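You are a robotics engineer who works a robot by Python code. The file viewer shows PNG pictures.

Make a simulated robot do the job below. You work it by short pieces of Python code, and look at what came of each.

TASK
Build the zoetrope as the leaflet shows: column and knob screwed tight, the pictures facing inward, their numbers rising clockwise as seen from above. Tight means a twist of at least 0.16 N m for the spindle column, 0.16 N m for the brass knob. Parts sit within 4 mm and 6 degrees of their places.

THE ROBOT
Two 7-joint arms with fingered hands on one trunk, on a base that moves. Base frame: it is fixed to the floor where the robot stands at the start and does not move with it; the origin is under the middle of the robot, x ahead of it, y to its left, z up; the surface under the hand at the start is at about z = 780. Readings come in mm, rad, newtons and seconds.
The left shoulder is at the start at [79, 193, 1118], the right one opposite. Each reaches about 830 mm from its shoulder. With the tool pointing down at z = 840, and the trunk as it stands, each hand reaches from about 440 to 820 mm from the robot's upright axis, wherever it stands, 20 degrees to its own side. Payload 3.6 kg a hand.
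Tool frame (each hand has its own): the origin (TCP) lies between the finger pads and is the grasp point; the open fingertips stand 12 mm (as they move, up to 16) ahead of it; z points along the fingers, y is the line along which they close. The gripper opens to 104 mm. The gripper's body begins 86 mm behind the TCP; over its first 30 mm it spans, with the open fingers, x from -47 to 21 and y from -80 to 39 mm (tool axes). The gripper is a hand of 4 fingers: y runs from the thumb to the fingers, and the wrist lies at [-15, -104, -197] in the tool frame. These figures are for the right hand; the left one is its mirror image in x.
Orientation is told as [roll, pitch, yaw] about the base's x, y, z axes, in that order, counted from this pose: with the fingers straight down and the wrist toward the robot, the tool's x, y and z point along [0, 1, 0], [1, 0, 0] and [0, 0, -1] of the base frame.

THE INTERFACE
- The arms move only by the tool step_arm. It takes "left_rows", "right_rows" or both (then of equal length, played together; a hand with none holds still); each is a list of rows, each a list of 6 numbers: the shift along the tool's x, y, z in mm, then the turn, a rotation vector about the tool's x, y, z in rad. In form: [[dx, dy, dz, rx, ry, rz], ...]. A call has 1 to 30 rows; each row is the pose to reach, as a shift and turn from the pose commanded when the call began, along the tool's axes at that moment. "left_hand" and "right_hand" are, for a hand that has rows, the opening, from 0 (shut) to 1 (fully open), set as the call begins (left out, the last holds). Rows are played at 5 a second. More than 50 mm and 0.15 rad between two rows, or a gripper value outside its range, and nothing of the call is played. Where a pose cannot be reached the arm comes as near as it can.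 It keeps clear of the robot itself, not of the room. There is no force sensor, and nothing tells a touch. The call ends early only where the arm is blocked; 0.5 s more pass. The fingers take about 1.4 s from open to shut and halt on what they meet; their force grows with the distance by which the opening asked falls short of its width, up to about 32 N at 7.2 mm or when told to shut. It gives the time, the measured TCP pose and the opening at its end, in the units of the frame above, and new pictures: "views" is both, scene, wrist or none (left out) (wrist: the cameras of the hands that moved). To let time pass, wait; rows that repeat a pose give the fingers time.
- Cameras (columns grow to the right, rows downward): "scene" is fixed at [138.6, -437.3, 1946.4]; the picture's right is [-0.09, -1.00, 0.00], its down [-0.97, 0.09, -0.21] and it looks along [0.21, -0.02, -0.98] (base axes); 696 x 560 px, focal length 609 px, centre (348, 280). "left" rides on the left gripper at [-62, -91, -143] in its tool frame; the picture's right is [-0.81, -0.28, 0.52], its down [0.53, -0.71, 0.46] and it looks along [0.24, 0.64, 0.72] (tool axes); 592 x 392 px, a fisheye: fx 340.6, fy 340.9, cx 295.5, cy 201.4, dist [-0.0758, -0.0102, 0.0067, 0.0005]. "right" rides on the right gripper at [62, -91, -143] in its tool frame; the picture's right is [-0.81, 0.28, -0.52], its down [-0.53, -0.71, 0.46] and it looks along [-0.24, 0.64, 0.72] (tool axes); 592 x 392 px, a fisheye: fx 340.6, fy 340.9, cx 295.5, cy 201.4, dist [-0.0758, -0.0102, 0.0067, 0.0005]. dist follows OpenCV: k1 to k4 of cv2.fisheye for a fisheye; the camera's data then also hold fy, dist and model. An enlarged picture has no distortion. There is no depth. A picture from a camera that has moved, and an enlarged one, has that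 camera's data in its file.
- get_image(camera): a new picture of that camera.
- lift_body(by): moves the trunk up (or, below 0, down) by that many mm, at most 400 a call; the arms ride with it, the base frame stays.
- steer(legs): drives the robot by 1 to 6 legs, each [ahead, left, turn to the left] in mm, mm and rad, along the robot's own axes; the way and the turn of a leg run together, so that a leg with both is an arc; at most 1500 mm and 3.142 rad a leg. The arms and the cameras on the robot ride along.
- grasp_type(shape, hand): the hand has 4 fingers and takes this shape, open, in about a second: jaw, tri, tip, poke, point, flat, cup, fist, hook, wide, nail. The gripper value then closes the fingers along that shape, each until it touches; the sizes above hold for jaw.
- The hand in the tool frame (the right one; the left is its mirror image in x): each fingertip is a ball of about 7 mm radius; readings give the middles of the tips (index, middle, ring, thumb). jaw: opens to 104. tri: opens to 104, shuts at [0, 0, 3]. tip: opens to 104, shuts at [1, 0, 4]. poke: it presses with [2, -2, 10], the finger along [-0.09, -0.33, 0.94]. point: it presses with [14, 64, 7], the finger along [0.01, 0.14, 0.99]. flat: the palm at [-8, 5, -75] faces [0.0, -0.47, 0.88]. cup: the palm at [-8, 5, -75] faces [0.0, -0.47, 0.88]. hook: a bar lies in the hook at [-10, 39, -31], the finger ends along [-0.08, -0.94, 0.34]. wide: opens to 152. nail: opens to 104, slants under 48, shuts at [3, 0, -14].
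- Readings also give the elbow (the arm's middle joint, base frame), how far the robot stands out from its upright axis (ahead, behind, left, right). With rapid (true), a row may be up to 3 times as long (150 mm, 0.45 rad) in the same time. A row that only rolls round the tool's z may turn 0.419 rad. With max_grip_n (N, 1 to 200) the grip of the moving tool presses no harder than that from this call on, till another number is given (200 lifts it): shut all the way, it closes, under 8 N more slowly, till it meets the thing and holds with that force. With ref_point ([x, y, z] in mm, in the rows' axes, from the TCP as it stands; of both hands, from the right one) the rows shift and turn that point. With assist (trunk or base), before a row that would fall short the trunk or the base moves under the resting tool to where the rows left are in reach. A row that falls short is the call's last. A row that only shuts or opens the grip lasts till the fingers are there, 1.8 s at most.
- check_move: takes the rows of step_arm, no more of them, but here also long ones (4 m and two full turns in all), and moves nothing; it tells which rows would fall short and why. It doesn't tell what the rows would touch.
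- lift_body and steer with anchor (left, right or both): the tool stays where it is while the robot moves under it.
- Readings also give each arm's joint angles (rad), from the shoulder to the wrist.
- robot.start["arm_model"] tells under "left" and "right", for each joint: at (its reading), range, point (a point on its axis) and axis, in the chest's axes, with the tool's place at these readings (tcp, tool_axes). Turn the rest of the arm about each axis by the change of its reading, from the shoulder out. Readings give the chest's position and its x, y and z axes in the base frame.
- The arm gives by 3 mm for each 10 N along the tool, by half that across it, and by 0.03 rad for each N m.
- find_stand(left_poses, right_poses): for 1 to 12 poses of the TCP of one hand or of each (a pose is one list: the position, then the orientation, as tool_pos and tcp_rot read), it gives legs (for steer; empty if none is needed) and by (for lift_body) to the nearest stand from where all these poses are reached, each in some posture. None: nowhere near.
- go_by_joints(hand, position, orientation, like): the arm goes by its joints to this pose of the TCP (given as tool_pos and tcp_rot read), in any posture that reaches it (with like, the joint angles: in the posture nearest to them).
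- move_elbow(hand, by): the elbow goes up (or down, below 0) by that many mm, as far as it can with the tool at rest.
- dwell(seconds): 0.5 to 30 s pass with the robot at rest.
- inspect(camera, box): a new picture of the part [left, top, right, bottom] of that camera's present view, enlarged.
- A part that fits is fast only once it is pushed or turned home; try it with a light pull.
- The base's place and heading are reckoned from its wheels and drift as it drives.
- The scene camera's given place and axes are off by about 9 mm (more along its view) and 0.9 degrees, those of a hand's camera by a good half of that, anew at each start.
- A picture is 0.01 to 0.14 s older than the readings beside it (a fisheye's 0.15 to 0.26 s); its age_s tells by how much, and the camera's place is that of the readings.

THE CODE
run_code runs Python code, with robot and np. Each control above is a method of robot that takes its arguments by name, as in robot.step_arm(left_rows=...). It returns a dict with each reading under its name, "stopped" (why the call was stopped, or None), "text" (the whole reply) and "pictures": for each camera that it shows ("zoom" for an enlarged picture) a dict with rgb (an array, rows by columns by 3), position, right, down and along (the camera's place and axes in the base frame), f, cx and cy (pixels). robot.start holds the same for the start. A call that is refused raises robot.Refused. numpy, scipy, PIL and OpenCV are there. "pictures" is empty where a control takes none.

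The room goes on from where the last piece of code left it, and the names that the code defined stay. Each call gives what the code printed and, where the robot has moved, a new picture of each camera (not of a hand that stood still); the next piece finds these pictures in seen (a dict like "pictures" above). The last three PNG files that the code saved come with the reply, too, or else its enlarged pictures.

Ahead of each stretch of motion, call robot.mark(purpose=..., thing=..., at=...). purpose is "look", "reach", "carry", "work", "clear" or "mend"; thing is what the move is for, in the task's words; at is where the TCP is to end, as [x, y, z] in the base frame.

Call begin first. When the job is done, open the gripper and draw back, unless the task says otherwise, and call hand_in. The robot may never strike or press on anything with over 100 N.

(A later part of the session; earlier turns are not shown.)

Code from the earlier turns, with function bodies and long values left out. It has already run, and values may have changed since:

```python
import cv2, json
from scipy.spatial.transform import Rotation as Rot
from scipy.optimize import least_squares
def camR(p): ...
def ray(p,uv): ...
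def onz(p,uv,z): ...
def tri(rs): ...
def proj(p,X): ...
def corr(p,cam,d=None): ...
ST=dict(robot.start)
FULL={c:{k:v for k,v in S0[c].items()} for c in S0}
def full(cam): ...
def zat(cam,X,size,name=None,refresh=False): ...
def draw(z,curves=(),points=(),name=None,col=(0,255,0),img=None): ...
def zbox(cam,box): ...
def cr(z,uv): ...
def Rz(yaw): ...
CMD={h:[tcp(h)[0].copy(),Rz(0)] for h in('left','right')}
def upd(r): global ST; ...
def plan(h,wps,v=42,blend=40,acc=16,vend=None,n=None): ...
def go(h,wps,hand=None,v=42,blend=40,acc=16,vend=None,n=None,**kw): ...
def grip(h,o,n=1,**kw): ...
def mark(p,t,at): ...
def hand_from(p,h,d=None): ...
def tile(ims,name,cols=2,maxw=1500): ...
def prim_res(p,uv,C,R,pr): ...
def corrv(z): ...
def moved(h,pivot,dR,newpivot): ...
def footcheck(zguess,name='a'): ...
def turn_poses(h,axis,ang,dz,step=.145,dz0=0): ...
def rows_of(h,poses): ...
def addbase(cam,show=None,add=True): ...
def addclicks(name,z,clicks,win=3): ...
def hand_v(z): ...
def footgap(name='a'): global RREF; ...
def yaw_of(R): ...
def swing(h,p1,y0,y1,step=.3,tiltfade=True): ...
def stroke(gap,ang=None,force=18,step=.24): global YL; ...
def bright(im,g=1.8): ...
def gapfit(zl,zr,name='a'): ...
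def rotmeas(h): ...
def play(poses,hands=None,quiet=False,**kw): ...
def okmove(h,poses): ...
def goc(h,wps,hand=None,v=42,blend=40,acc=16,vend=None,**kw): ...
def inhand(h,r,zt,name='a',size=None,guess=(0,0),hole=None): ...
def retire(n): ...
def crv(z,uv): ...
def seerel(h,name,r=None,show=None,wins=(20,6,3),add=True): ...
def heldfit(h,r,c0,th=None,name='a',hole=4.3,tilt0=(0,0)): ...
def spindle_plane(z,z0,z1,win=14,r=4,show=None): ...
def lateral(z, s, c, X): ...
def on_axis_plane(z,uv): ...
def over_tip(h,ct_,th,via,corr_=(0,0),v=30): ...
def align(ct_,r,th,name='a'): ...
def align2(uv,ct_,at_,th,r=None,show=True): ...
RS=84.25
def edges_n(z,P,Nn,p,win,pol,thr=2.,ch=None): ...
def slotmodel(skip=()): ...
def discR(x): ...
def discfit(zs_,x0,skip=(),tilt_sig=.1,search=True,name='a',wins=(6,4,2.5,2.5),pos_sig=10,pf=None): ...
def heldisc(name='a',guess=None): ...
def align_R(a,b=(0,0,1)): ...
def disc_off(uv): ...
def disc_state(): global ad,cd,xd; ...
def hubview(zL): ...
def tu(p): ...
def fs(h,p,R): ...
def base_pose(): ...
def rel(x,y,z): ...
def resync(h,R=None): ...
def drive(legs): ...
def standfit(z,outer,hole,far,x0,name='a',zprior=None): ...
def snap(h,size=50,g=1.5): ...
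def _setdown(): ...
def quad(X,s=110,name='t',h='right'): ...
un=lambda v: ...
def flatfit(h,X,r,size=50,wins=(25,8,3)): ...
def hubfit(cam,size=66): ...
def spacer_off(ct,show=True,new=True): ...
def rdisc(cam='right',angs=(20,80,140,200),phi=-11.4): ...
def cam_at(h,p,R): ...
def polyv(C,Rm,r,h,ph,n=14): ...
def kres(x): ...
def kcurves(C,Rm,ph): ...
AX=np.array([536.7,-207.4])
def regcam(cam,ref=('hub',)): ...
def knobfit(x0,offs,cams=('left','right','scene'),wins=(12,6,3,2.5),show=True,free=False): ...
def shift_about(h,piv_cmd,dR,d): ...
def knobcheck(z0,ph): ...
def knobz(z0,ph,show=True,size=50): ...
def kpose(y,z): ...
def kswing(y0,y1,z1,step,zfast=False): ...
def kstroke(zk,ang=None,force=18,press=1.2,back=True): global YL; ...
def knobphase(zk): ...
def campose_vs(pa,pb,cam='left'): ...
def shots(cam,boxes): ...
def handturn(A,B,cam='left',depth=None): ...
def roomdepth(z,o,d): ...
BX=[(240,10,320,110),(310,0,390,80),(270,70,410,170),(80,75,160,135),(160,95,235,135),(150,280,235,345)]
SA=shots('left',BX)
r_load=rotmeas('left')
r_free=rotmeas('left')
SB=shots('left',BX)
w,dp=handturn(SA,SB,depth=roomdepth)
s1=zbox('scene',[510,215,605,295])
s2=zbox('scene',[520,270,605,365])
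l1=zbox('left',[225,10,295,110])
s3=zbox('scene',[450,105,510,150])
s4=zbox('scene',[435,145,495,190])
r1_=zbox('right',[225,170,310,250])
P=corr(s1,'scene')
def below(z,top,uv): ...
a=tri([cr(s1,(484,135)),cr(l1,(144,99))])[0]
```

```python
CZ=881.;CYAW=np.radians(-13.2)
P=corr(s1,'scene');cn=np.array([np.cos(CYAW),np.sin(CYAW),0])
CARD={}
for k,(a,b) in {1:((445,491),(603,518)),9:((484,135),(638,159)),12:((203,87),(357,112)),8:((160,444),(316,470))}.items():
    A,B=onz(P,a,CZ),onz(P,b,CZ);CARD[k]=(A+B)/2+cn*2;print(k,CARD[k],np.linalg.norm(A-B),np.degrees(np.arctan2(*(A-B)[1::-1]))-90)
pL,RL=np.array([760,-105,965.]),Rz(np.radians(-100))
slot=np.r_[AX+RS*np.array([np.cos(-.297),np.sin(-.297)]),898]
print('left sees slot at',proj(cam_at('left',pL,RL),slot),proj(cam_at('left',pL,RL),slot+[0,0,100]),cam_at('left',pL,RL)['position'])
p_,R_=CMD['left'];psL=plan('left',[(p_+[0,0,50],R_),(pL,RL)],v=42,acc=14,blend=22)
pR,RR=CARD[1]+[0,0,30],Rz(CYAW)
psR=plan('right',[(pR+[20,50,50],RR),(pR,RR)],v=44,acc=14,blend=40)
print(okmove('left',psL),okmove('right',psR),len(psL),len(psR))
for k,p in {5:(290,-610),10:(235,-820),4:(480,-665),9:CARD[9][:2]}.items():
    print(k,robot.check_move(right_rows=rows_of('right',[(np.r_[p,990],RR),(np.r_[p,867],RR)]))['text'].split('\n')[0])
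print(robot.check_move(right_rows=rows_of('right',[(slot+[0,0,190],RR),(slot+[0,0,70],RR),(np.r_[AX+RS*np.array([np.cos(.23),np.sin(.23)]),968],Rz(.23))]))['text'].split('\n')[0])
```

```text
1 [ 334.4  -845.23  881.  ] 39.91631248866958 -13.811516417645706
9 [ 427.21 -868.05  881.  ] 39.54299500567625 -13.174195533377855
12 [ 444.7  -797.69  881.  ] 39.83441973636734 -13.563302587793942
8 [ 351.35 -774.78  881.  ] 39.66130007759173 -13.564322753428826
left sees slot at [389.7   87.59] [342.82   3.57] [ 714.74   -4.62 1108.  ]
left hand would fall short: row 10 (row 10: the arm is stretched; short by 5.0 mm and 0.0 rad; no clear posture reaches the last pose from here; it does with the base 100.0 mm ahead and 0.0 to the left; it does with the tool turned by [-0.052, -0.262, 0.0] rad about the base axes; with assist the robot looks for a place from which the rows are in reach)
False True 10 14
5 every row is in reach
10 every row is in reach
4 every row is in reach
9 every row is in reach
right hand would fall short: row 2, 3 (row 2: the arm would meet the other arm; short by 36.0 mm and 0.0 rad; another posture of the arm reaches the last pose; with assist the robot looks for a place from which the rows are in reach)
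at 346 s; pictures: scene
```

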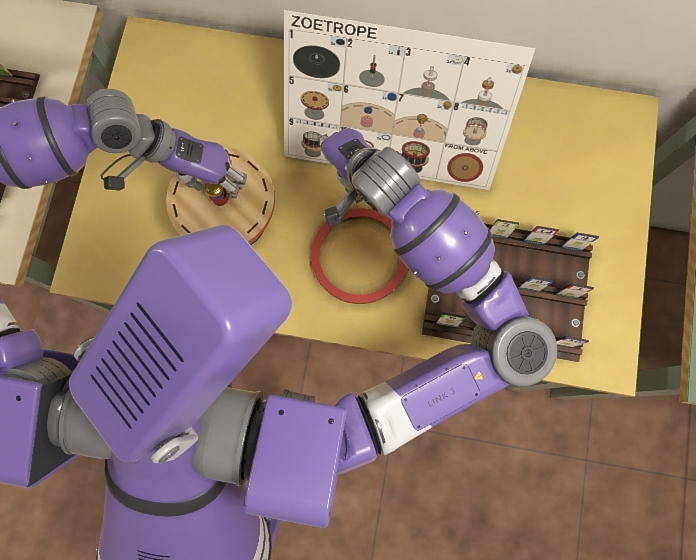

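```python
pL,RL=np.array([722,-22,950.]),Rz(np.radians(-75))
slot=np.r_[AX+RS*np.array([np.cos(.227),np.sin(.227)]),898]
print('left sees slot at',proj(cam_at('left',pL,RL),slot),proj(cam_at('left',pL,RL),slot+[0,0,100]),proj(cam_at('left',pL,RL),np.r_[AX,898]))
p_,R_=CMD['left'];psL=plan('left',[(p_+[0,0,55],R_),(p_+[90,90,50],Rz(np.radians(-88))),(pL,RL)],v=42,acc=14,blend=25)
assert okmove('left',psL)
mark('reach','card 1',pR)
upd(robot.grasp_type(shape='tri',hand='right'))
psR=plan('right',[(pR+[25,55,60],RR),(pR,RR)],v=44,acc=14,blend=40);assert okmove('right',psR)
play({'left':psL,'right':psR},{'right':.27},max_grip_n=25)
print(ST['right_fingertips'])
for c_ in('scene','right','left'): full(c_)
zc1=zat('right',CARD[1]-[0,0,40],130);s1=zbox('scene',[425,205,515,295]);s2=zbox('scene',[420,280,510,350]);s1['cam']=s2['cam']='scene'
tile([bright(zc1['rgb'],1.4),s1['rgb'],s2['rgb']],'t',2)
```

```text
left sees slot at [413.71  71.2 ] [368.39 -21.02] [479.31  33.99]
left t 350.4 pos [721.9 -21.8 949.4] rpy [  0.1   0.2 -75.1] meas-cmd [-0.1  0.2 -0.6] mrad [ 4.4 -0.9 -1. ] w 44.0
right t 350.4 pos [ 336.6 -845.3  913.3] rpy [  0.1   0.1 -13.3] meas-cmd [ 2.2  -0.07  2.3 ] mrad [ 2.2  0.5 -2.6] w 27.6
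[[9.5, 20.5, 3.9], [-9.2, 20.6, 4.1], [-24.5, -6.7, -54.6], [0.1, -22.0, 3.1]]
at 350 s; pictures: scene, right, left, t.png
```

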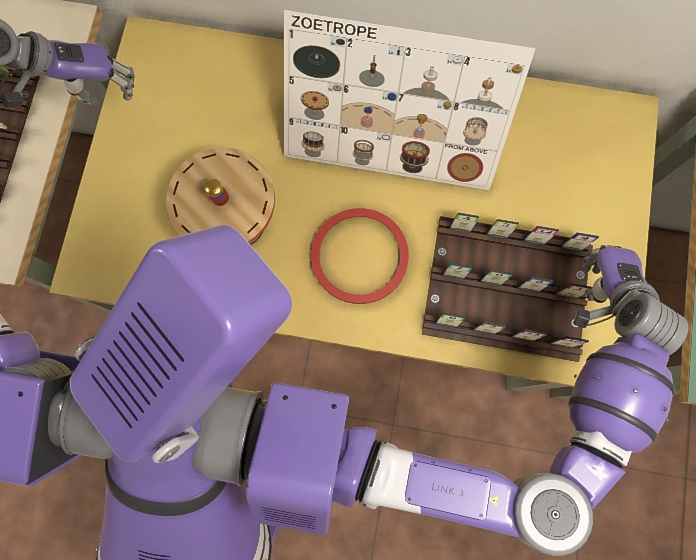

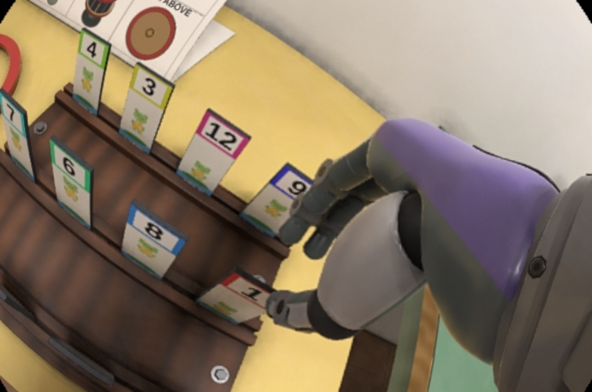

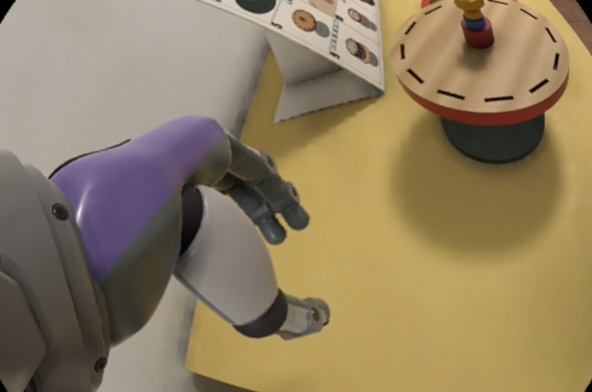

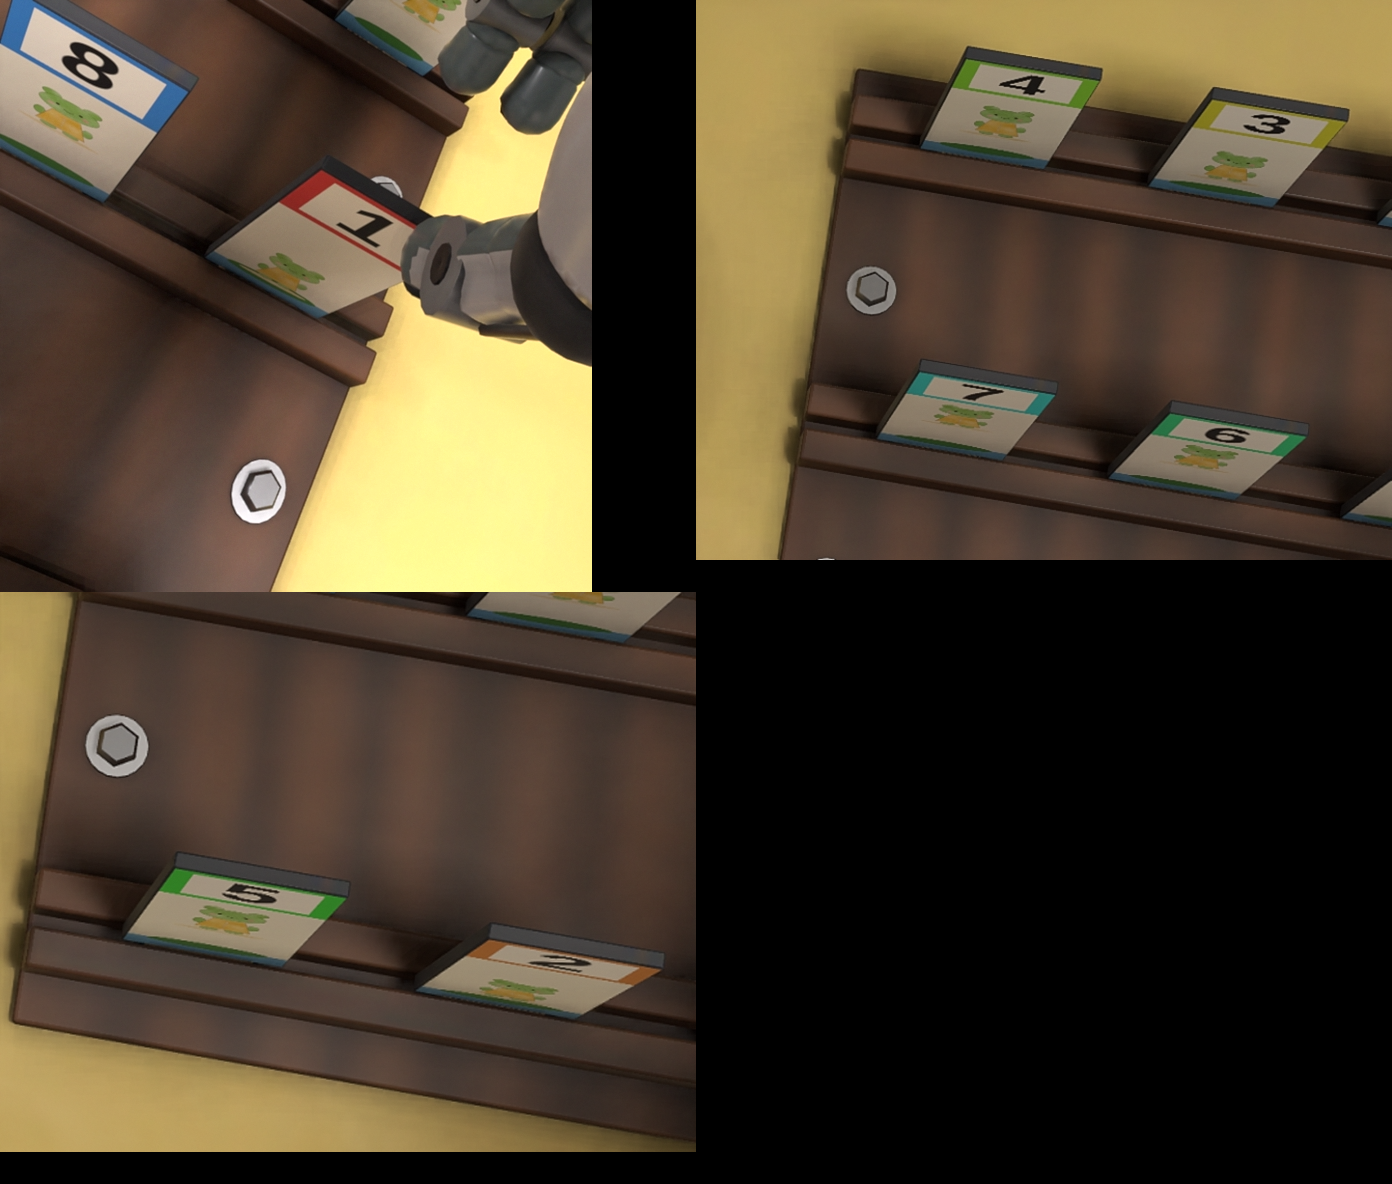

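```python
s3=zbox('scene',[495,300,595,370]);s3['cam']='scene'
P1,P2=corr(s1,'scene'),corr(s2,'scene')
for k,(Pq,a,b) in {4:(P1,(268,59),(405,81)),3:(P1,(513,100),(652,122)),7:(P1,(222,372),(360,394)),6:(P1,(472,414),(611,436)),5:(P2,(174,276),(348,303)),2:(P2,(487,348),(663,376))}.items():
    A,B=onz(Pq,a,CZ),onz(Pq,b,CZ);CARD[k]=(A+B)/2+cn*2;print(k,CARD[k],round(np.linalg.norm(A-B),1),round(np.degrees(np.arctan2(*(A-B)[1::-1]))-90,1),round(CARD[k]@cn,1))
print({k:round(CARD[k]@cn,1) for k in CARD})
ce=np.array([-cn[1],cn[0],0])
print('card1 front top left',tri([cr(zc1,(322,170)),(P1['position'],(CARD[1]-cn*2+ce*19.9-P1['position'])/np.linalg.norm(CARD[1]-cn*2+ce*19.9-P1['position']))]),CARD[1]-cn*2+ce*19.9)
Q=CARD[8]-cn*2-ce*19.9
print('card8 front top right',tri([cr(zc1,(191,95)),(P1['position'],(Q-P1['position'])/np.linalg.norm(Q-P1['position']))]),Q)
zc8=zat('right',CARD[8]-[0,0,40],110);zc6=zat('right',CARD[6]-[0,0,40],110);zc12=zat('right',CARD[12]-[0,0,40],110)
def cardbox(k): return [CARD[k]+np.array([ce*i*19.85+cn*j*2 for i,j in((1,1),(1,-1),(-1,-1),(-1,1),(1,1))]),CARD[k]+np.array([ce*i*19.85-cn*2-[0,0,j] for i,j in((1,0),(1,84),(-1,84),(-1,0))])]
tile([s3['rgb']]+[draw(z,cardbox(k),img=bright(z['rgb'],1.4)) for z,k in((zc8,8),(zc6,6),(zc12,12))],'t',2)
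```

```text
4 [ 478.82 -656.6   881.  ] 40.4 -13.5 616.1
3 [ 461.54 -726.85  881.  ] 40.7 -13.3 615.3
7 [ 385.82 -633.84  881.  ] 40.0 -13.1 520.4
6 [ 368.77 -704.19  881.  ] 40.0 -13.1 519.8
5 [ 297.07 -612.36  881.  ] 39.8 -12.7 429.1
2 [ 275.94 -681.68  881.  ] 40.0 -12.9 424.3
{1: np.float64(518.6), 9: np.float64(614.1), 12: np.float64(615.1), 8: np.float64(519.0), 4: np.float64(616.1), 3: np.float64(615.3), 7: np.float64(520.4), 6: np.float64(519.8), 5: np.float64(429.1), 2: np.float64(424.3)}
card1 front top left (array([ 337.34, -825.81,  878.51]), [0.5, 0.5]) [ 336.99 -825.4   881.  ]
card8 front top right (array([ 344.28, -792.86,  881.02]), [0.9, 0.9]) [ 344.86 -793.7   881.  ]
at 350 s; pictures: t.png
```

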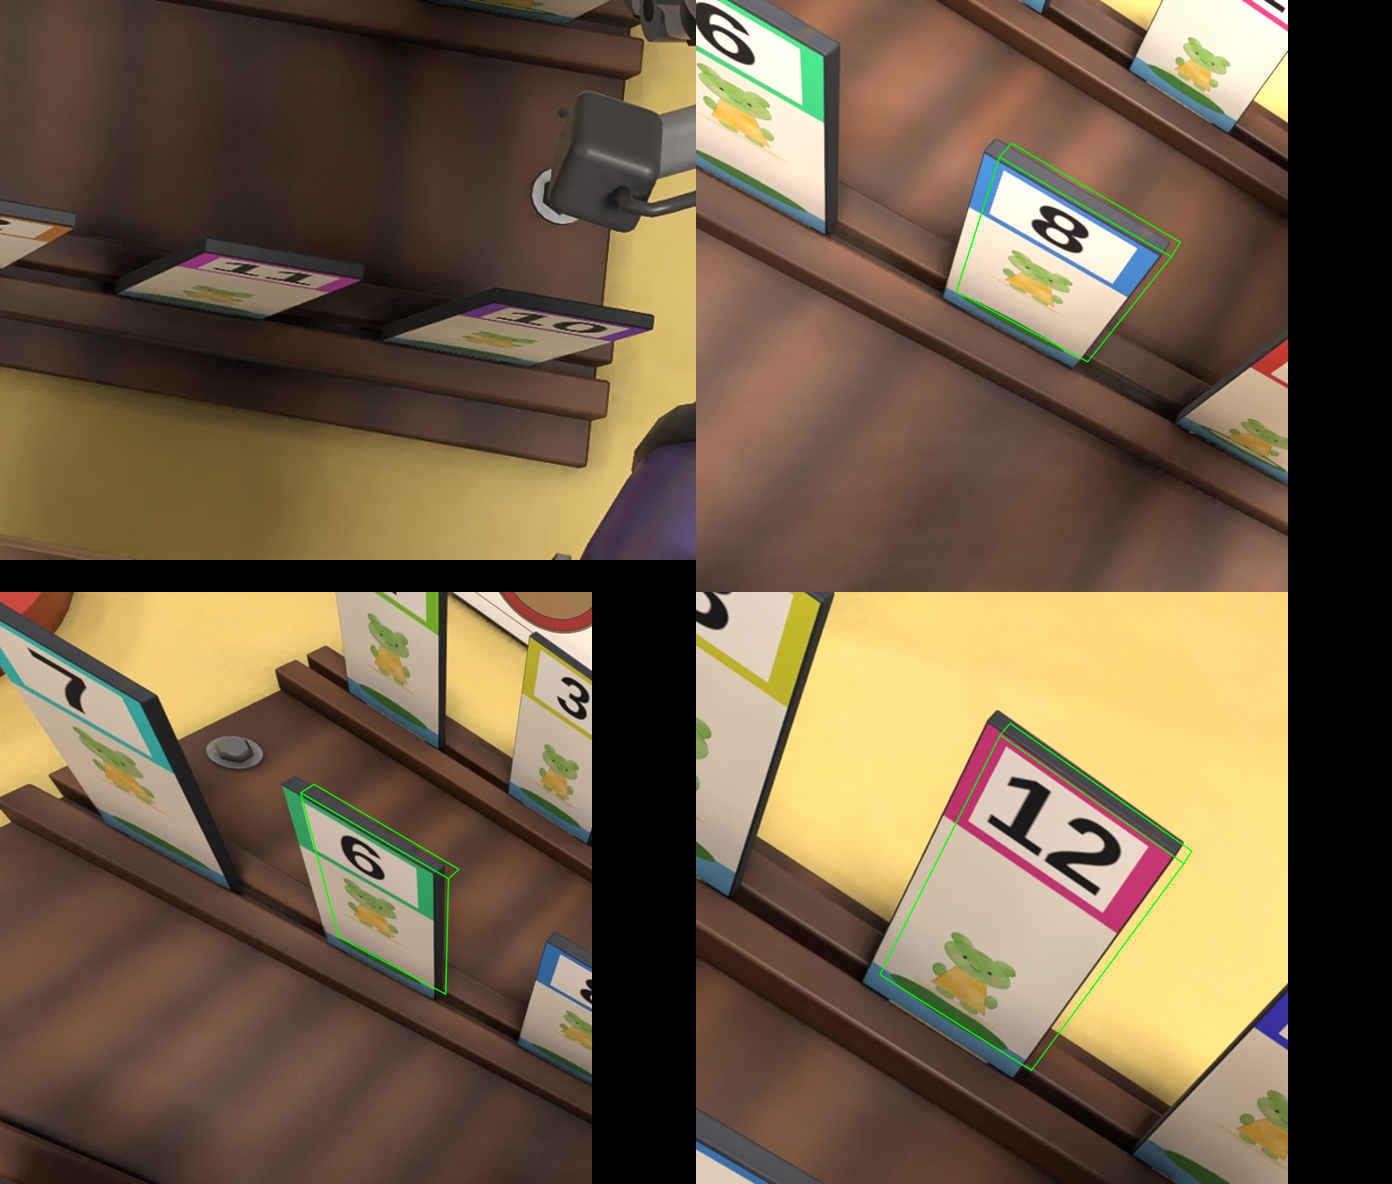

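```python
CD=np.array([40.,4.,88.,26.,10.,4.])   # width, thickness, body height, tab width, tab length, tab thickness
def card_edges(D):
    W,T,H,w,l,t=D;E=[];X,Y,Z=np.eye(3)
    for j in(-1,1):
        y=j*T/2;yt=j*t/2
        E.append(((-W/2,y,0),(W/2,y,0),-Z,j*Y,'top'))
        for i in(-1,1):
            E.append(((i*W/2,y,0),(i*W/2,y,H),i*X,j*Y,'side'))
            E.append(((i*W/2,y,H),(i*w/2,y,H),Z,j*Y,'sh'))
            E.append(((i*w/2,yt,H),(i*w/2,yt,H+l),i*X,j*Y,'tabside'))
        E.append(((-w/2,yt,H+l),(w/2,yt,H+l),Z,j*Y,'tabend'))
    for i in(-1,1):
        E.append(((i*W/2,-T/2,0),(i*W/2,T/2,0),-Z,i*X,'topend'))
        E.append(((i*W/2,-T/2,H),(i*W/2,T/2,H),Z,i*X,'shend'))
        E.append(((i*w/2,-t/2,H+l),(i*w/2,t/2,H+l),Z,i*X,'tabendend'))
    return [(np.array(a,float),np.array(b,float),n1,n2,k) for a,b,n1,n2,k in E]
def card_layout(p,R,D,o,skip=(),zmin=-1,zmax=1e9):
    oc=R.T@(o-p);L=[]
    for ei,(a,b,n1,n2,k) in enumerate(card_edges(D)):
        if k in skip: continue
        m=(a+b)/2;v=(oc-m)/np.linalg.norm(oc-m);f1,f2=n1@v,n2@v
        if max(f1,f2)<.03: continue
        if min(f1,f2)>0 and min(f1,f2)*4/np.linalg.norm(oc-m)*2000<2.5: continue
        ln=np.linalg.norm(b-a);n=int(np.clip(ln/1.3,2,22));mg=min(.3,.9/ln)
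        for s in np.linspace(mg,1-mg,n):
            zz=(a+(b-a)*s)[2]
            if zmin<=zz<=zmax: L.append((ei,s))
    return np.array(L)
def card_pts(p,R,D,L):
    E=card_edges(D);A=np.array([e[0] for e in E]);B=np.array([e[1] for e in E]);N=np.array([e[2]+e[3] for e in E]);i=L[:,0].astype(int)
    T=(B-A)[i];return p+(A[i]+T*L[:,1:2])@R.T,(N[i]@R.T,T/np.linalg.norm(T,axis=1)[:,None]@R.T)
def card_draw(z,P,p,R,D,g=1.4,img=None):
    im=np.ascontiguousarray(bright(z['rgb'],g) if img is None else img);oc=R.T@(P['position']-p)
    for a,b,n1,n2,k in card_edges(D):
        v=oc-(a+b)/2
        if max(n1@v,n2@v)>0: cv2.polylines(im,[np.int32(np.round(proj(P,p+np.array([a,b])@R.T)*16))],False,(0,255,0),1,cv2.LINE_AA,4)
    return im
def cardfit(views,p0,Rc0,psig=5,rsig=.05,dsig=None,wins=(14,8,4,2.5,2),skip=(),zmin=-1,zmax=1e9,thr=3.,quiet=False):
    """views: (zoom,camera) pairs; pose of the card's top centre, axes like the tool's"""
    x=np.zeros(12);sig=np.r_[np.ones(3)*psig,np.ones(3)*rsig,np.full(6,1e-3) if dsig is None else np.maximum(dsig,1e-3)];D0=CD.copy()
    geo=lambda x:(p0+x[:3],Rc0@Rot.from_rotvec(x[3:6]).as_matrix(),D0+x[6:])
    for w in wins:
        g=geo(x);LL=[card_layout(*g,P['position'],skip,zmin,zmax) for z,P in views]
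        E=[edges_n(z,*card_pts(*g,L),P,w,0,thr=thr) for (z,P),L in zip(views,LL)]
        def f(y):
            g=geo(y);return np.concatenate([np.sum((proj(P,card_pts(*g,L)[0])-e[0])*e[1],1)[e[2]] for (z,P),L,e in zip(views,LL,E)]+[y/sig])
        s=least_squares(f,x,loss='cauchy',f_scale=max(.6,w/4),x_scale=np.minimum(sig,np.r_[1,1,1,.02,.02,.02,np.ones(6)]),max_nfev=25);x=s.x
    r=s.fun[:-12];cardfit.q=((np.abs(r)<1).sum(),len(r),sum(len(L) for L in LL));cardfit.cov=np.linalg.inv(s.jac.T@s.jac)*.25
    return geo(x)
RC=Rz(CYAW);ims=[];CARDR={}
for k in(1,8,6,12,3,4,7):
    z=zat('right',CARD[k]-[0,0,42],110);P=corr(z,'right')
    p,R,D=cardfit([(z,P)],CARD[k]+ce*2.5,RC,dsig=[0,.5,4,0,0,0],skip=('tabside','tabend','tabendend'),rsig=.02)
    print(k,'d',RC.T@(p-CARD[k]),'rot',np.degrees(Rot.from_matrix(RC.T@R).as_rotvec()),D[:3],cardfit.q);CARDR[k]=(p,R);ims.append(card_draw(z,P,p,R,D))
tile(ims[:6],'t',3)
```

```text
1 d [ 1.42 -1.86 -0.4 ] rot [-1.2  -0.57  0.71] [40.    5.12 83.86] (np.int64(91), 96, 129)
8 d [ 2.29 -0.66  1.66] rot [ 0.02 -0.    0.46] [40.    5.38 79.24] (np.int64(89), 93, 106)
6 d [4.81 0.41 3.74] rot [-0.18  0.17 -0.49] [40.    4.81 82.38] (np.int64(96), 116, 129)
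12 d [ 2.31 -3.27 -2.88] rot [-2.9   0.21  0.22] [40.   6.1 93.8] (np.int64(86), 96, 106)
3 d [ 2.76 -1.29 -2.54] rot [-0.08 -0.06  0.55] [40.    4.33 90.47] (np.int64(122), 124, 129)
4 d [4.73 3.34 0.12] rot [ 4.23 -0.14  0.53] [40.    0.02 88.37] (np.int64(82), 91, 126)
7 d [ 5.35 -1.14  0.13] rot [-0.42  0.62  0.17] [40.    4.16 83.88] (np.int64(120), 122, 129)
tile scale 0.8446
at 350 s; pictures: t.png
```

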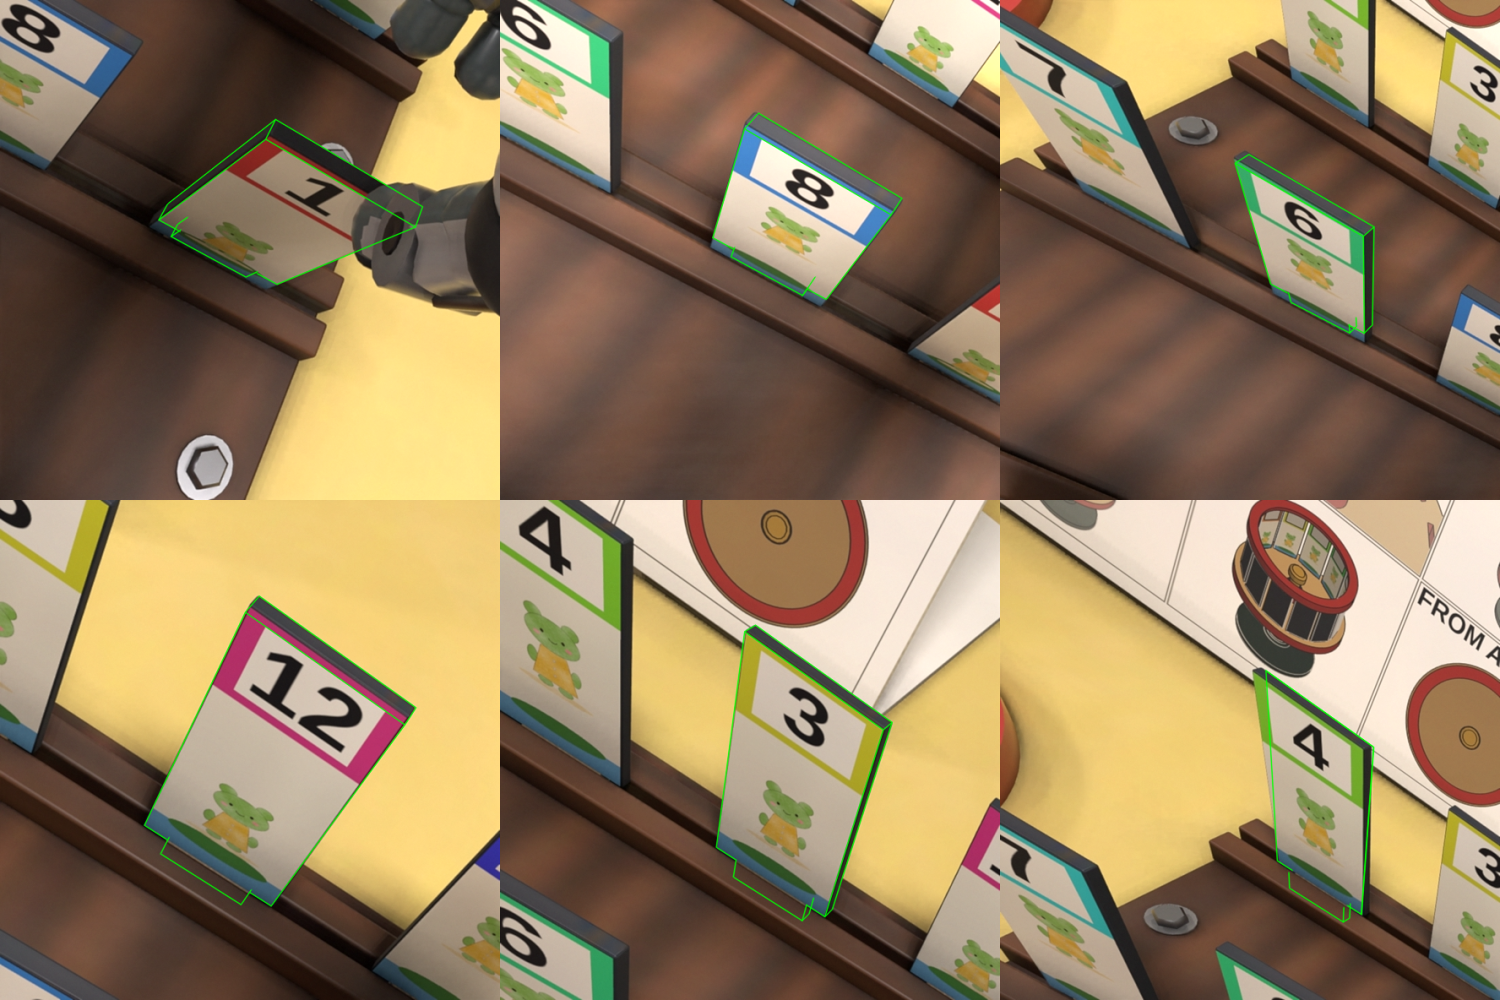

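```python
P=corr(zc1,'right');A=onz(P,(322,170),CZ);c1=A-ce*20+cn*2;hp,hR=hand_from(FULL['right'],'right');print(c1,c1-CARD[1],hp-CMD['right'][0])
P=corr(s3,'scene')
for k,(a,b) in {11:((203,252),(362,277)),10:((492,300),(653,327))}.items():
    A,B=onz(P,a,CZ),onz(P,b,CZ);CARD[k]=(A+B)/2+cn*2;print(k,CARD[k],round(np.linalg.norm(A-B),1),round(CARD[k]@cn,1))
tgt=CMD['right'][0]+(c1-hp)+RC@np.array([0,.6,14]);print(tgt, tgt-CARD[1])
mark('reach','card 1',tgt)
go('right',[(tgt,RC)],v=20,acc=10,vend=5)
grip('right',0,max_grip_n=20);print(ST['right_fingertips'])
full('right');z0_=zat('right',c1-[0,0,40],110)
mark('carry','card 1',tgt+[0,0,125])
go('right',[(tgt+[0,0,125],RC)],v=36,acc=9,vend=10);print(ST['right_fingertips'])
for c_ in('scene','right'): full(c_)
hp,hR=hand_from(FULL['right'],'right');pc=hp+hR@np.array([0,-.6,-14])
zh1=zat('right',pc-[0,0,45],110);zh2=zat('right',pc-[0,0,90],55);zh3=zat('scene',pc-[0,0,60],130)
tile([bright(z0_['rgb'],1.4),bright(zh1['rgb'],1.4),bright(zh2['rgb'],1.4),zh3['rgb']],'t',2)
```

```text
[ 333.55 -844.41  881.  ] [-0.85  0.83  0.  ] [ 0.92 -0.42  4.02]
11 [ 258.78 -752.    881.  ] 39.9 423.7
10 [ 241.9  -822.61  881.  ] 40.2 423.4
[ 333.21 -844.12  862.98] [ -1.18   1.11 -18.02]
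right t 351.7 pos [ 334.2 -842.9  862.8] rpy [  0.    0.2 -13.3] meas-cmd [ 0.99  1.22 -0.18] mrad [ 0.7  2.9 -2.6] w 27.6
right t 353.6 pos [ 334.5 -842.9  863.1] rpy [  0.1   0.1 -13.3] meas-cmd [1.29 1.22 0.12] mrad [ 2.2  0.5 -2.6] w 0.0
[[11.4, 3.8, 4.2], [-8.7, 4.3, 3.4], [-25.0, -6.4, -59.3], [-0.6, -8.7, 1.6]]
right t 355.5 pos [ 332.2 -841.8  990.2] rpy [  0.    0.1 -13.3] meas-cmd [-1.01  2.32  2.22] mrad [ 0.2  1.  -2.6] w 0.0
[[8.5, 4.2, 3.7], [-8.7, 4.3, 3.4], [-24.6, -4.1, -65.1], [-0.6, -8.7, 1.6]]
at 356 s; pictures: scene, right, t.png
```

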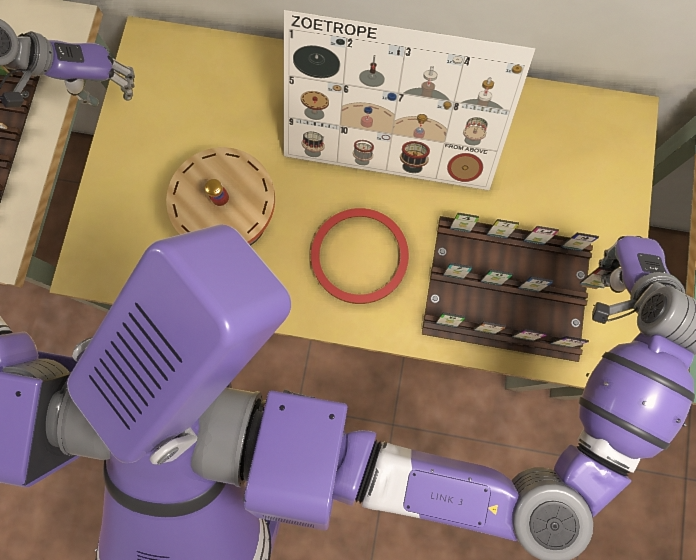

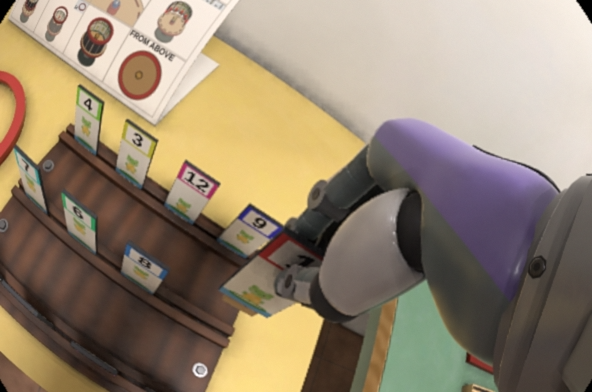

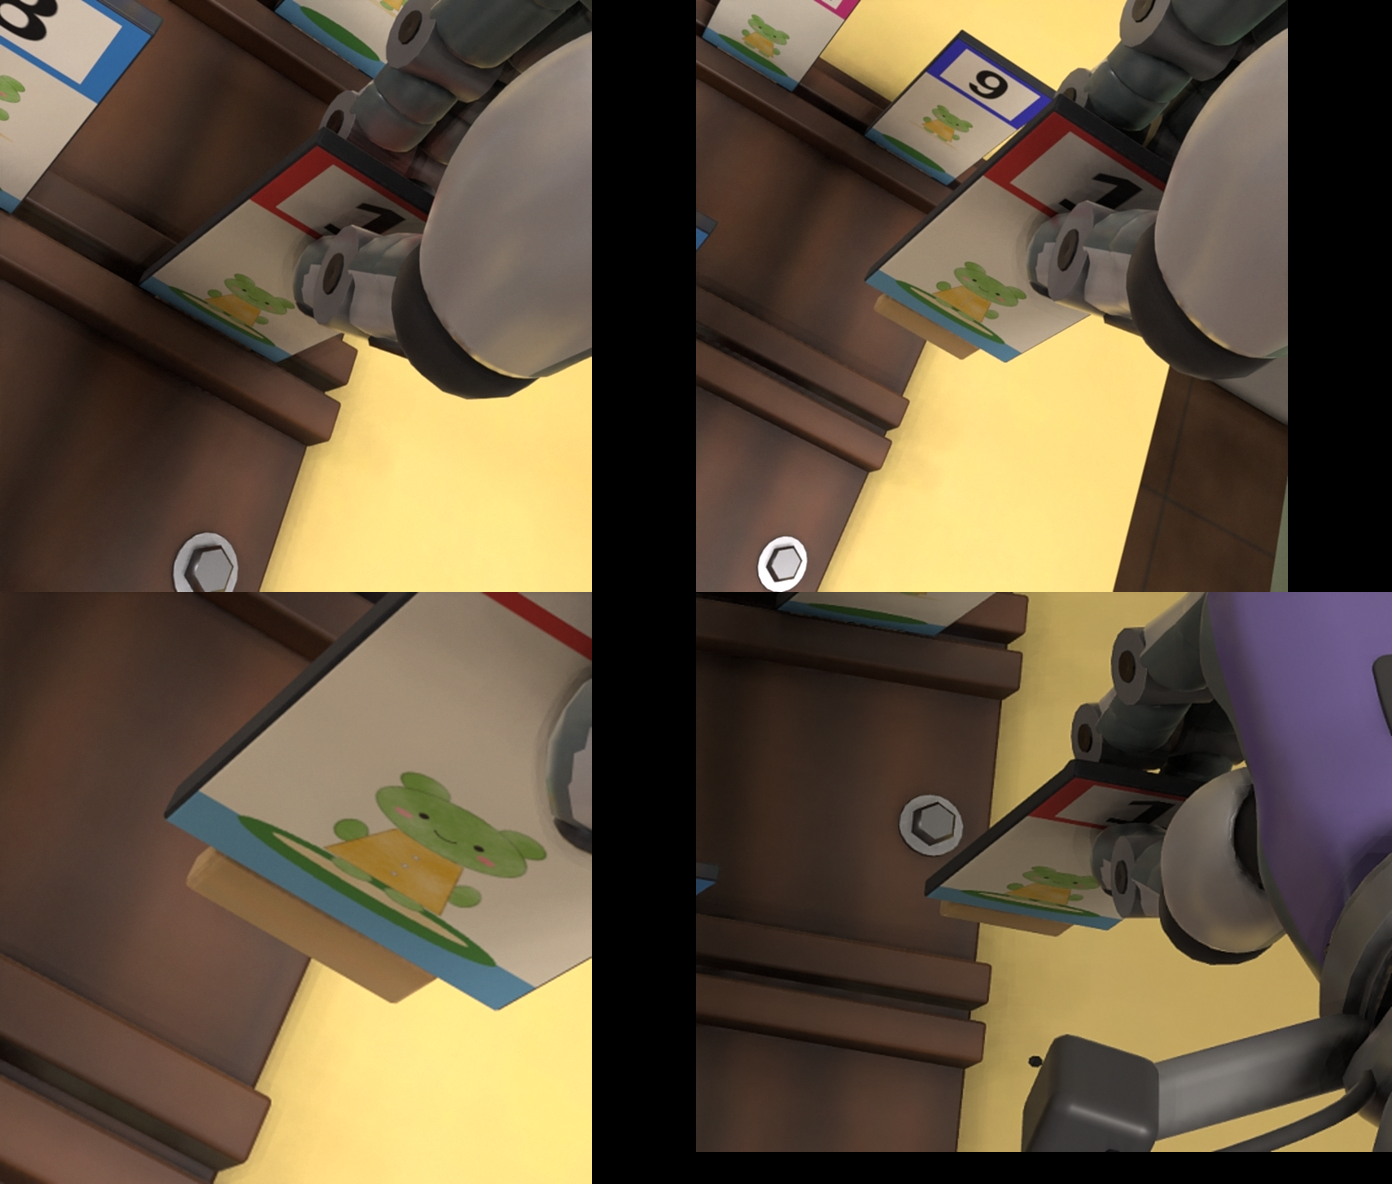

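```python
def corner(D,n):
    W,T,H,w,l,t=D
    return np.array({'FTL':(W/2,-T/2,0),'BTL':(W/2,T/2,0),'FBL':(W/2,-T/2,H),'BBL':(W/2,T/2,H),'FBR':(-W/2,-T/2,H),'tL':(w/2,-t/2,H+l),'tR':(-w/2,-t/2,H+l)}[n],float)
cl=[(zh1,{'FTL':(361,108),'BTL':(361,94),'FBL':(170,279),'FBR':(310,361)}),(zh2,{'FBL':(165,226),'FBR':(497,417),'tL':(186,293),'tR':(396,412)}),(zh3,{'FTL':(376,184),'BTL':(378,169),'FBL':(230,303),'FBR':(417,337),'tR':(362,344),'tL':(245,322)})]
def f(x):
    R=hR@Rot.from_rotvec(x[3:6]).as_matrix();p=hp+hR@x[:3];D=np.r_[40,x[6],x[7],x[8],x[9],4];out=[]
    for z,cs in cl:
        for n,uv in cs.items(): out.append(proj(corr(z,z['cam']),p+R@corner(D,n)+(x[10:13] if z['cam']=='scene' else 0))-uv)
    return np.concatenate(out+[x[10:13]/2])
s=least_squares(f,[0,-2,-14,0,0,0,4,86,26,10,0,0,0],loss='soft_l1');x=s.x;print(x[:3],np.degrees(x[3:6]),x[6:10],x[10:],np.abs(s.fun).max())
CD[:]=[40,4,x[7],x[8],x[9],4]
V=[(zh1,corr(zh1,'right')),(zh2,corr(zh2,'right'))]
p,R,D=cardfit(V,hp+hR@x[:3],hR@Rot.from_rotvec(x[3:6]).as_matrix(),dsig=[0,.3,2,1,1,0],wins=(3,2.5,2),thr=2)
print(hR.T@(p-hp),np.degrees(Rot.from_matrix(hR.T@R).as_rotvec()),D,cardfit.q,np.sqrt(np.diag(cardfit.cov)))
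tile([card_draw(z,P,p,R,D) for z,P in V],'t')
```

```text
[  1.66   0.5  -22.77] [ 2.86 -2.27  1.86] [ 3.39 92.11 25.88 10.84] [ 1.82 -0.3  -0.09] 6.070603393282738
[  0.78   1.65 -21.91] [ 3.19 -1.85  1.81] [40.    5.05 91.6  26.19 12.19  4.  ] (np.int64(194), 203, 358) [0.23 0.18 0.37 0.   0.   0.   0.   0.05 0.49 0.06 0.13 0.  ]
at 356 s; pictures: t.png
```

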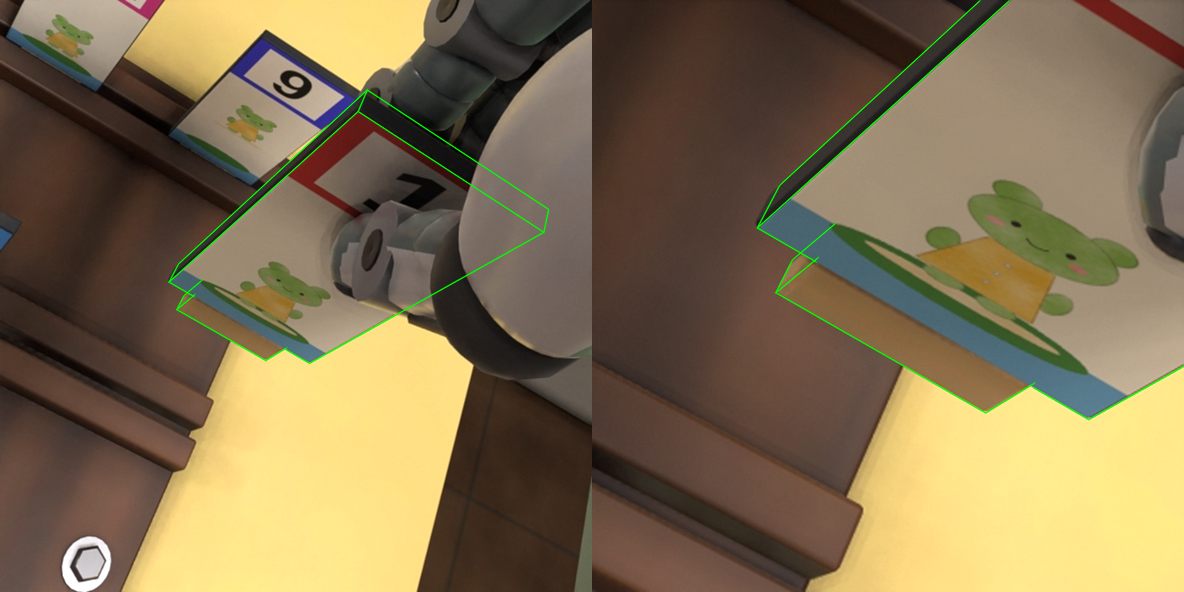

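```python
SAZ=np.radians(13.0);SLOT=np.r_[AX+RS*np.array([np.cos(SAZ),np.sin(SAZ)]),898]
Rs_=Rz(SAZ);tabt=np.array([-1,-3.5,83.]);pt=SLOT+[0,0,18]-Rs_@tabt
p_,R_=CMD['right'];mark('carry','card 1',pt)
goc('right',[(pt+[-15,-40,18],Rs_),(pt,Rs_)],v=46,acc=14,blend=40,vend=5);print(ST['right_fingertips'])
for c_ in('scene','right','left'): full(c_)
hp,hR=hand_from(FULL['right'],'right');pc=hp+hR@np.array([0,-.6,-18])
zh1=zat('right',pc-[0,0,50],120);zh2=zat('right',SLOT+[0,0,12],66);zh3=zat('left',SLOT+[0,0,50],130);zh4=zat('left',SLOT+[0,0,14],66)
tile([bright(z['rgb'],1.3) for z in(zh1,zh2,zh3,zh4)],'t',2)
```

```text
right t 359.8 pos [ 623.4 -182.9  999.2] rpy [-0.3 -0.1 12.8] meas-cmd [1.42 3.79 0.2 ] mrad [-5.4 -3.3 -3.9] w 0.0
[[9.2, 4.1, 3.8], [-8.6, 3.7, 4.4], [-24.6, -3.8, -65.1], [-0.6, -8.7, 1.6]]
at 360 s; pictures: scene, right, t.png
```

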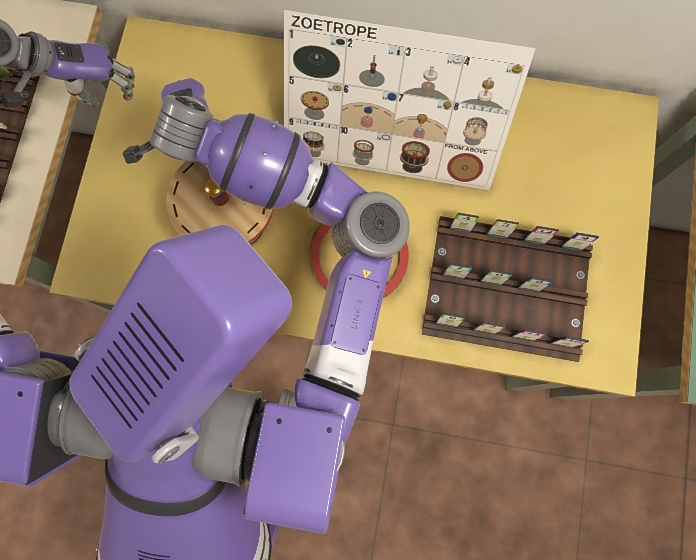

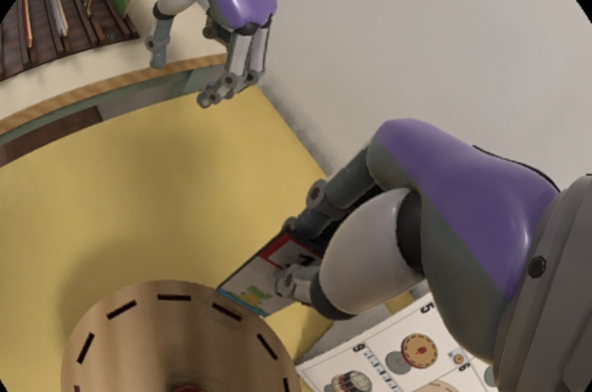

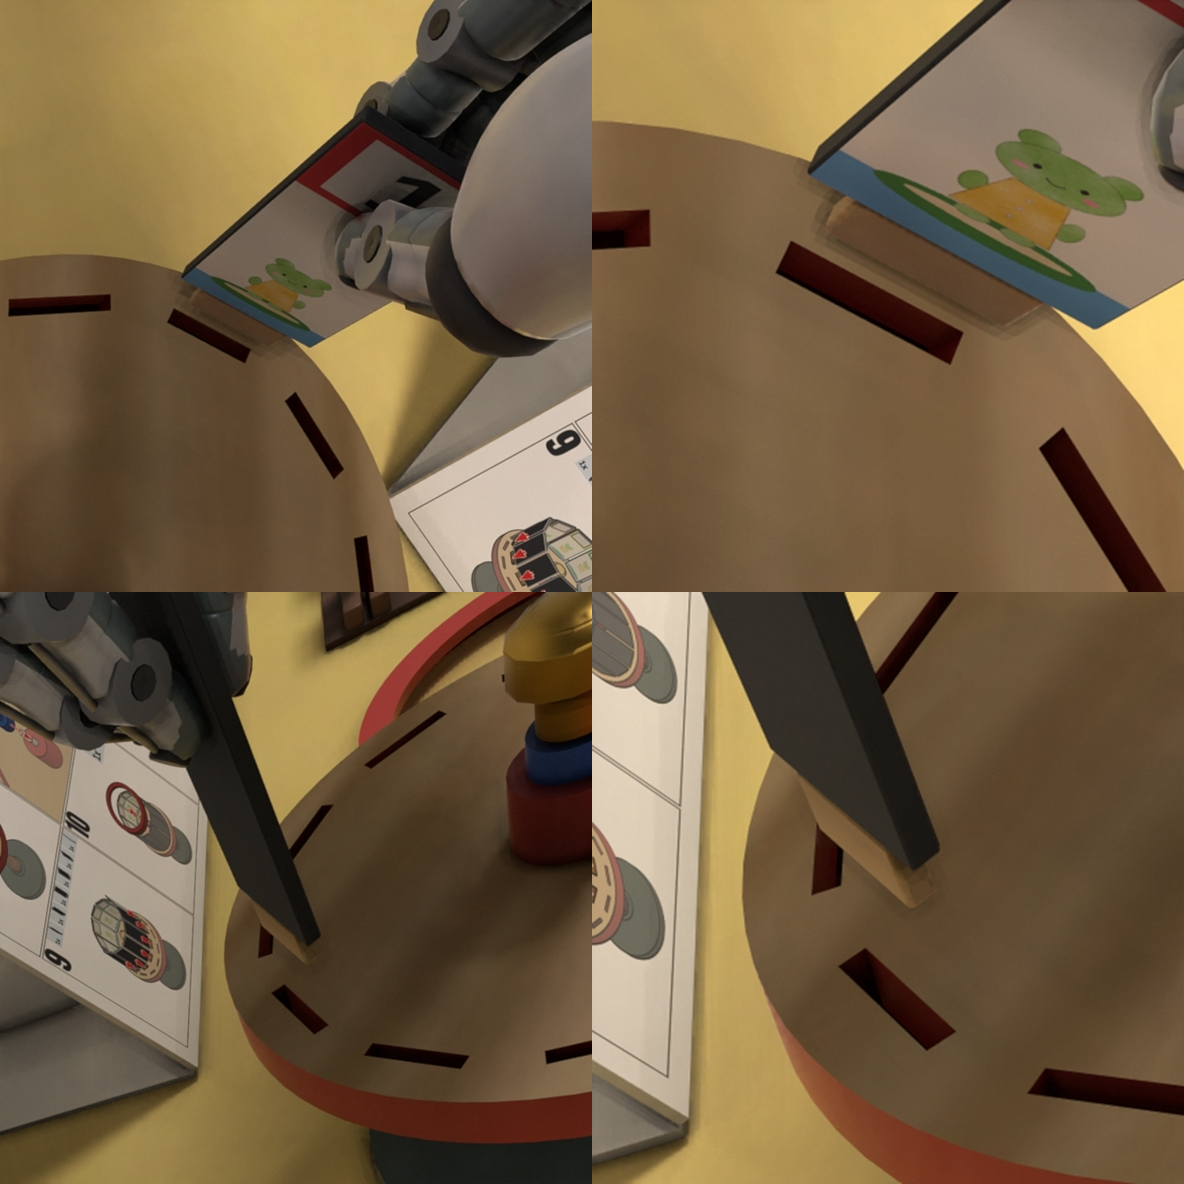

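```python
def visible(cam,X,m=8):
    p=corr(FULL[cam],cam);c=(X-p['position'])@camR(p)
    if c[2]<20: return False
    uv=proj(p,X);return m<uv[0]<592-m and m<uv[1]<392-m
def regdisc(cam,phi,skip=(),search=False):
    zs2=[];
    for k in range(0,12,2):
        a=phi+np.radians(30*k+15);X=np.r_[AX+RS*np.array([np.cos(a),np.sin(a)]),898]
        if visible(cam,X) and not(k in skip and k+1 in skip): zs2.append(zat(cam,X,90))
    x=discfit(zs2,[*AX,898,0,0,phi],skip=skip,search=search,name=None,tilt_sig=.004,wins=(12,6,4,2.5,2.5))[0];return x
def todisc(P,x,phi):
    Rm=discR([0,0,0,0,0,phi])@discR(x).T;q=dict(P);q['position']=np.r_[AX,898]+Rm@(P['position']-x[:3])
    for k in('right','down','along'): q[k]=Rm@P[k]
    return q
xr=regdisc('right',SAZ);xl=regdisc('left',SAZ);phi=(xr[5]+xl[5])/2;XD={'right':xr,'left':xl}
V=[(z,todisc(corr(z,z['cam']),XD[z['cam']],phi)) for z in(zh1,zh2,zh3,zh4)]
cl=[{'FTL':(364,121),'BTL':(369,106),'FBL':(183,274),'FBR':(311,346)},{'FBL':(217,173),'FBR':(503,328),'BBL':(224,152)},{'BBL':(307,353),'FBL':(319,342),'BBR':(240,293)},{'BBL':(324,277),'FBL':(347,255),'BBR':(181,156),'tbL':(317,316),'tbR':(228,232)}]
_corner=corner
def corner2(D,n):
    W,T,H,w,l,t=D;e={'BBR':(-W/2,T/2,H),'tbL':(w/2,t/2,H+l),'tbR':(-w/2,t/2,H+l)}
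    return np.array(e[n],float) if n in e else _corner(D,n)
def f(x):
    R=Rs_@Rot.from_rotvec(x[3:6]).as_matrix();D=np.r_[x[6:11],4]
    return np.concatenate([proj(P,pc+x[:3]+R@corner2(D,n))-uv for (z,P),cs in zip(V,cl) for n,uv in cs.items()]+[[(x[9]-26)/.5]])
s=least_squares(f,[0,0,0,0,0,0,40,4,88,26,12],loss='soft_l1');x=s.x;print(x[:3],np.degrees(x[3:6]),x[6:],np.abs(s.fun).max())
CD[:]=np.r_[x[6:11],4]
p,R,D=cardfit(V,pc+x[:3],Rs_@Rot.from_rotvec(x[3:6]).as_matrix(),dsig=[.5,.3,2,.5,1,.2],wins=(3,2.5,2),thr=2)
print(p,np.degrees(Rot.from_matrix(Rz(phi).T@R).as_rotvec()),D,cardfit.q)
tile([card_draw(z,P,p,R,D) for z,P in V],'t')
```

```text
disc [ 534.65 -207.81  897.36] tilt [0.02 0.02] phi 13.15 inliers 151 of 151
disc [ 534.87 -207.16  897.94] tilt [0.02 0.02] phi 13.15 inliers 390 of 397
[3.6  1.83 5.67] [ 5.08 -0.52 -0.11] [39.45  3.19 89.62 25.93 10.51] 4.093746862678017
[ 624.2  -182.75 1023.78] [ 4.86 -0.59  0.24] [39.44  4.06 89.36 25.79 11.02  3.9 ] (np.int64(302), 327, 696)
at 360 s; pictures: t.png
```

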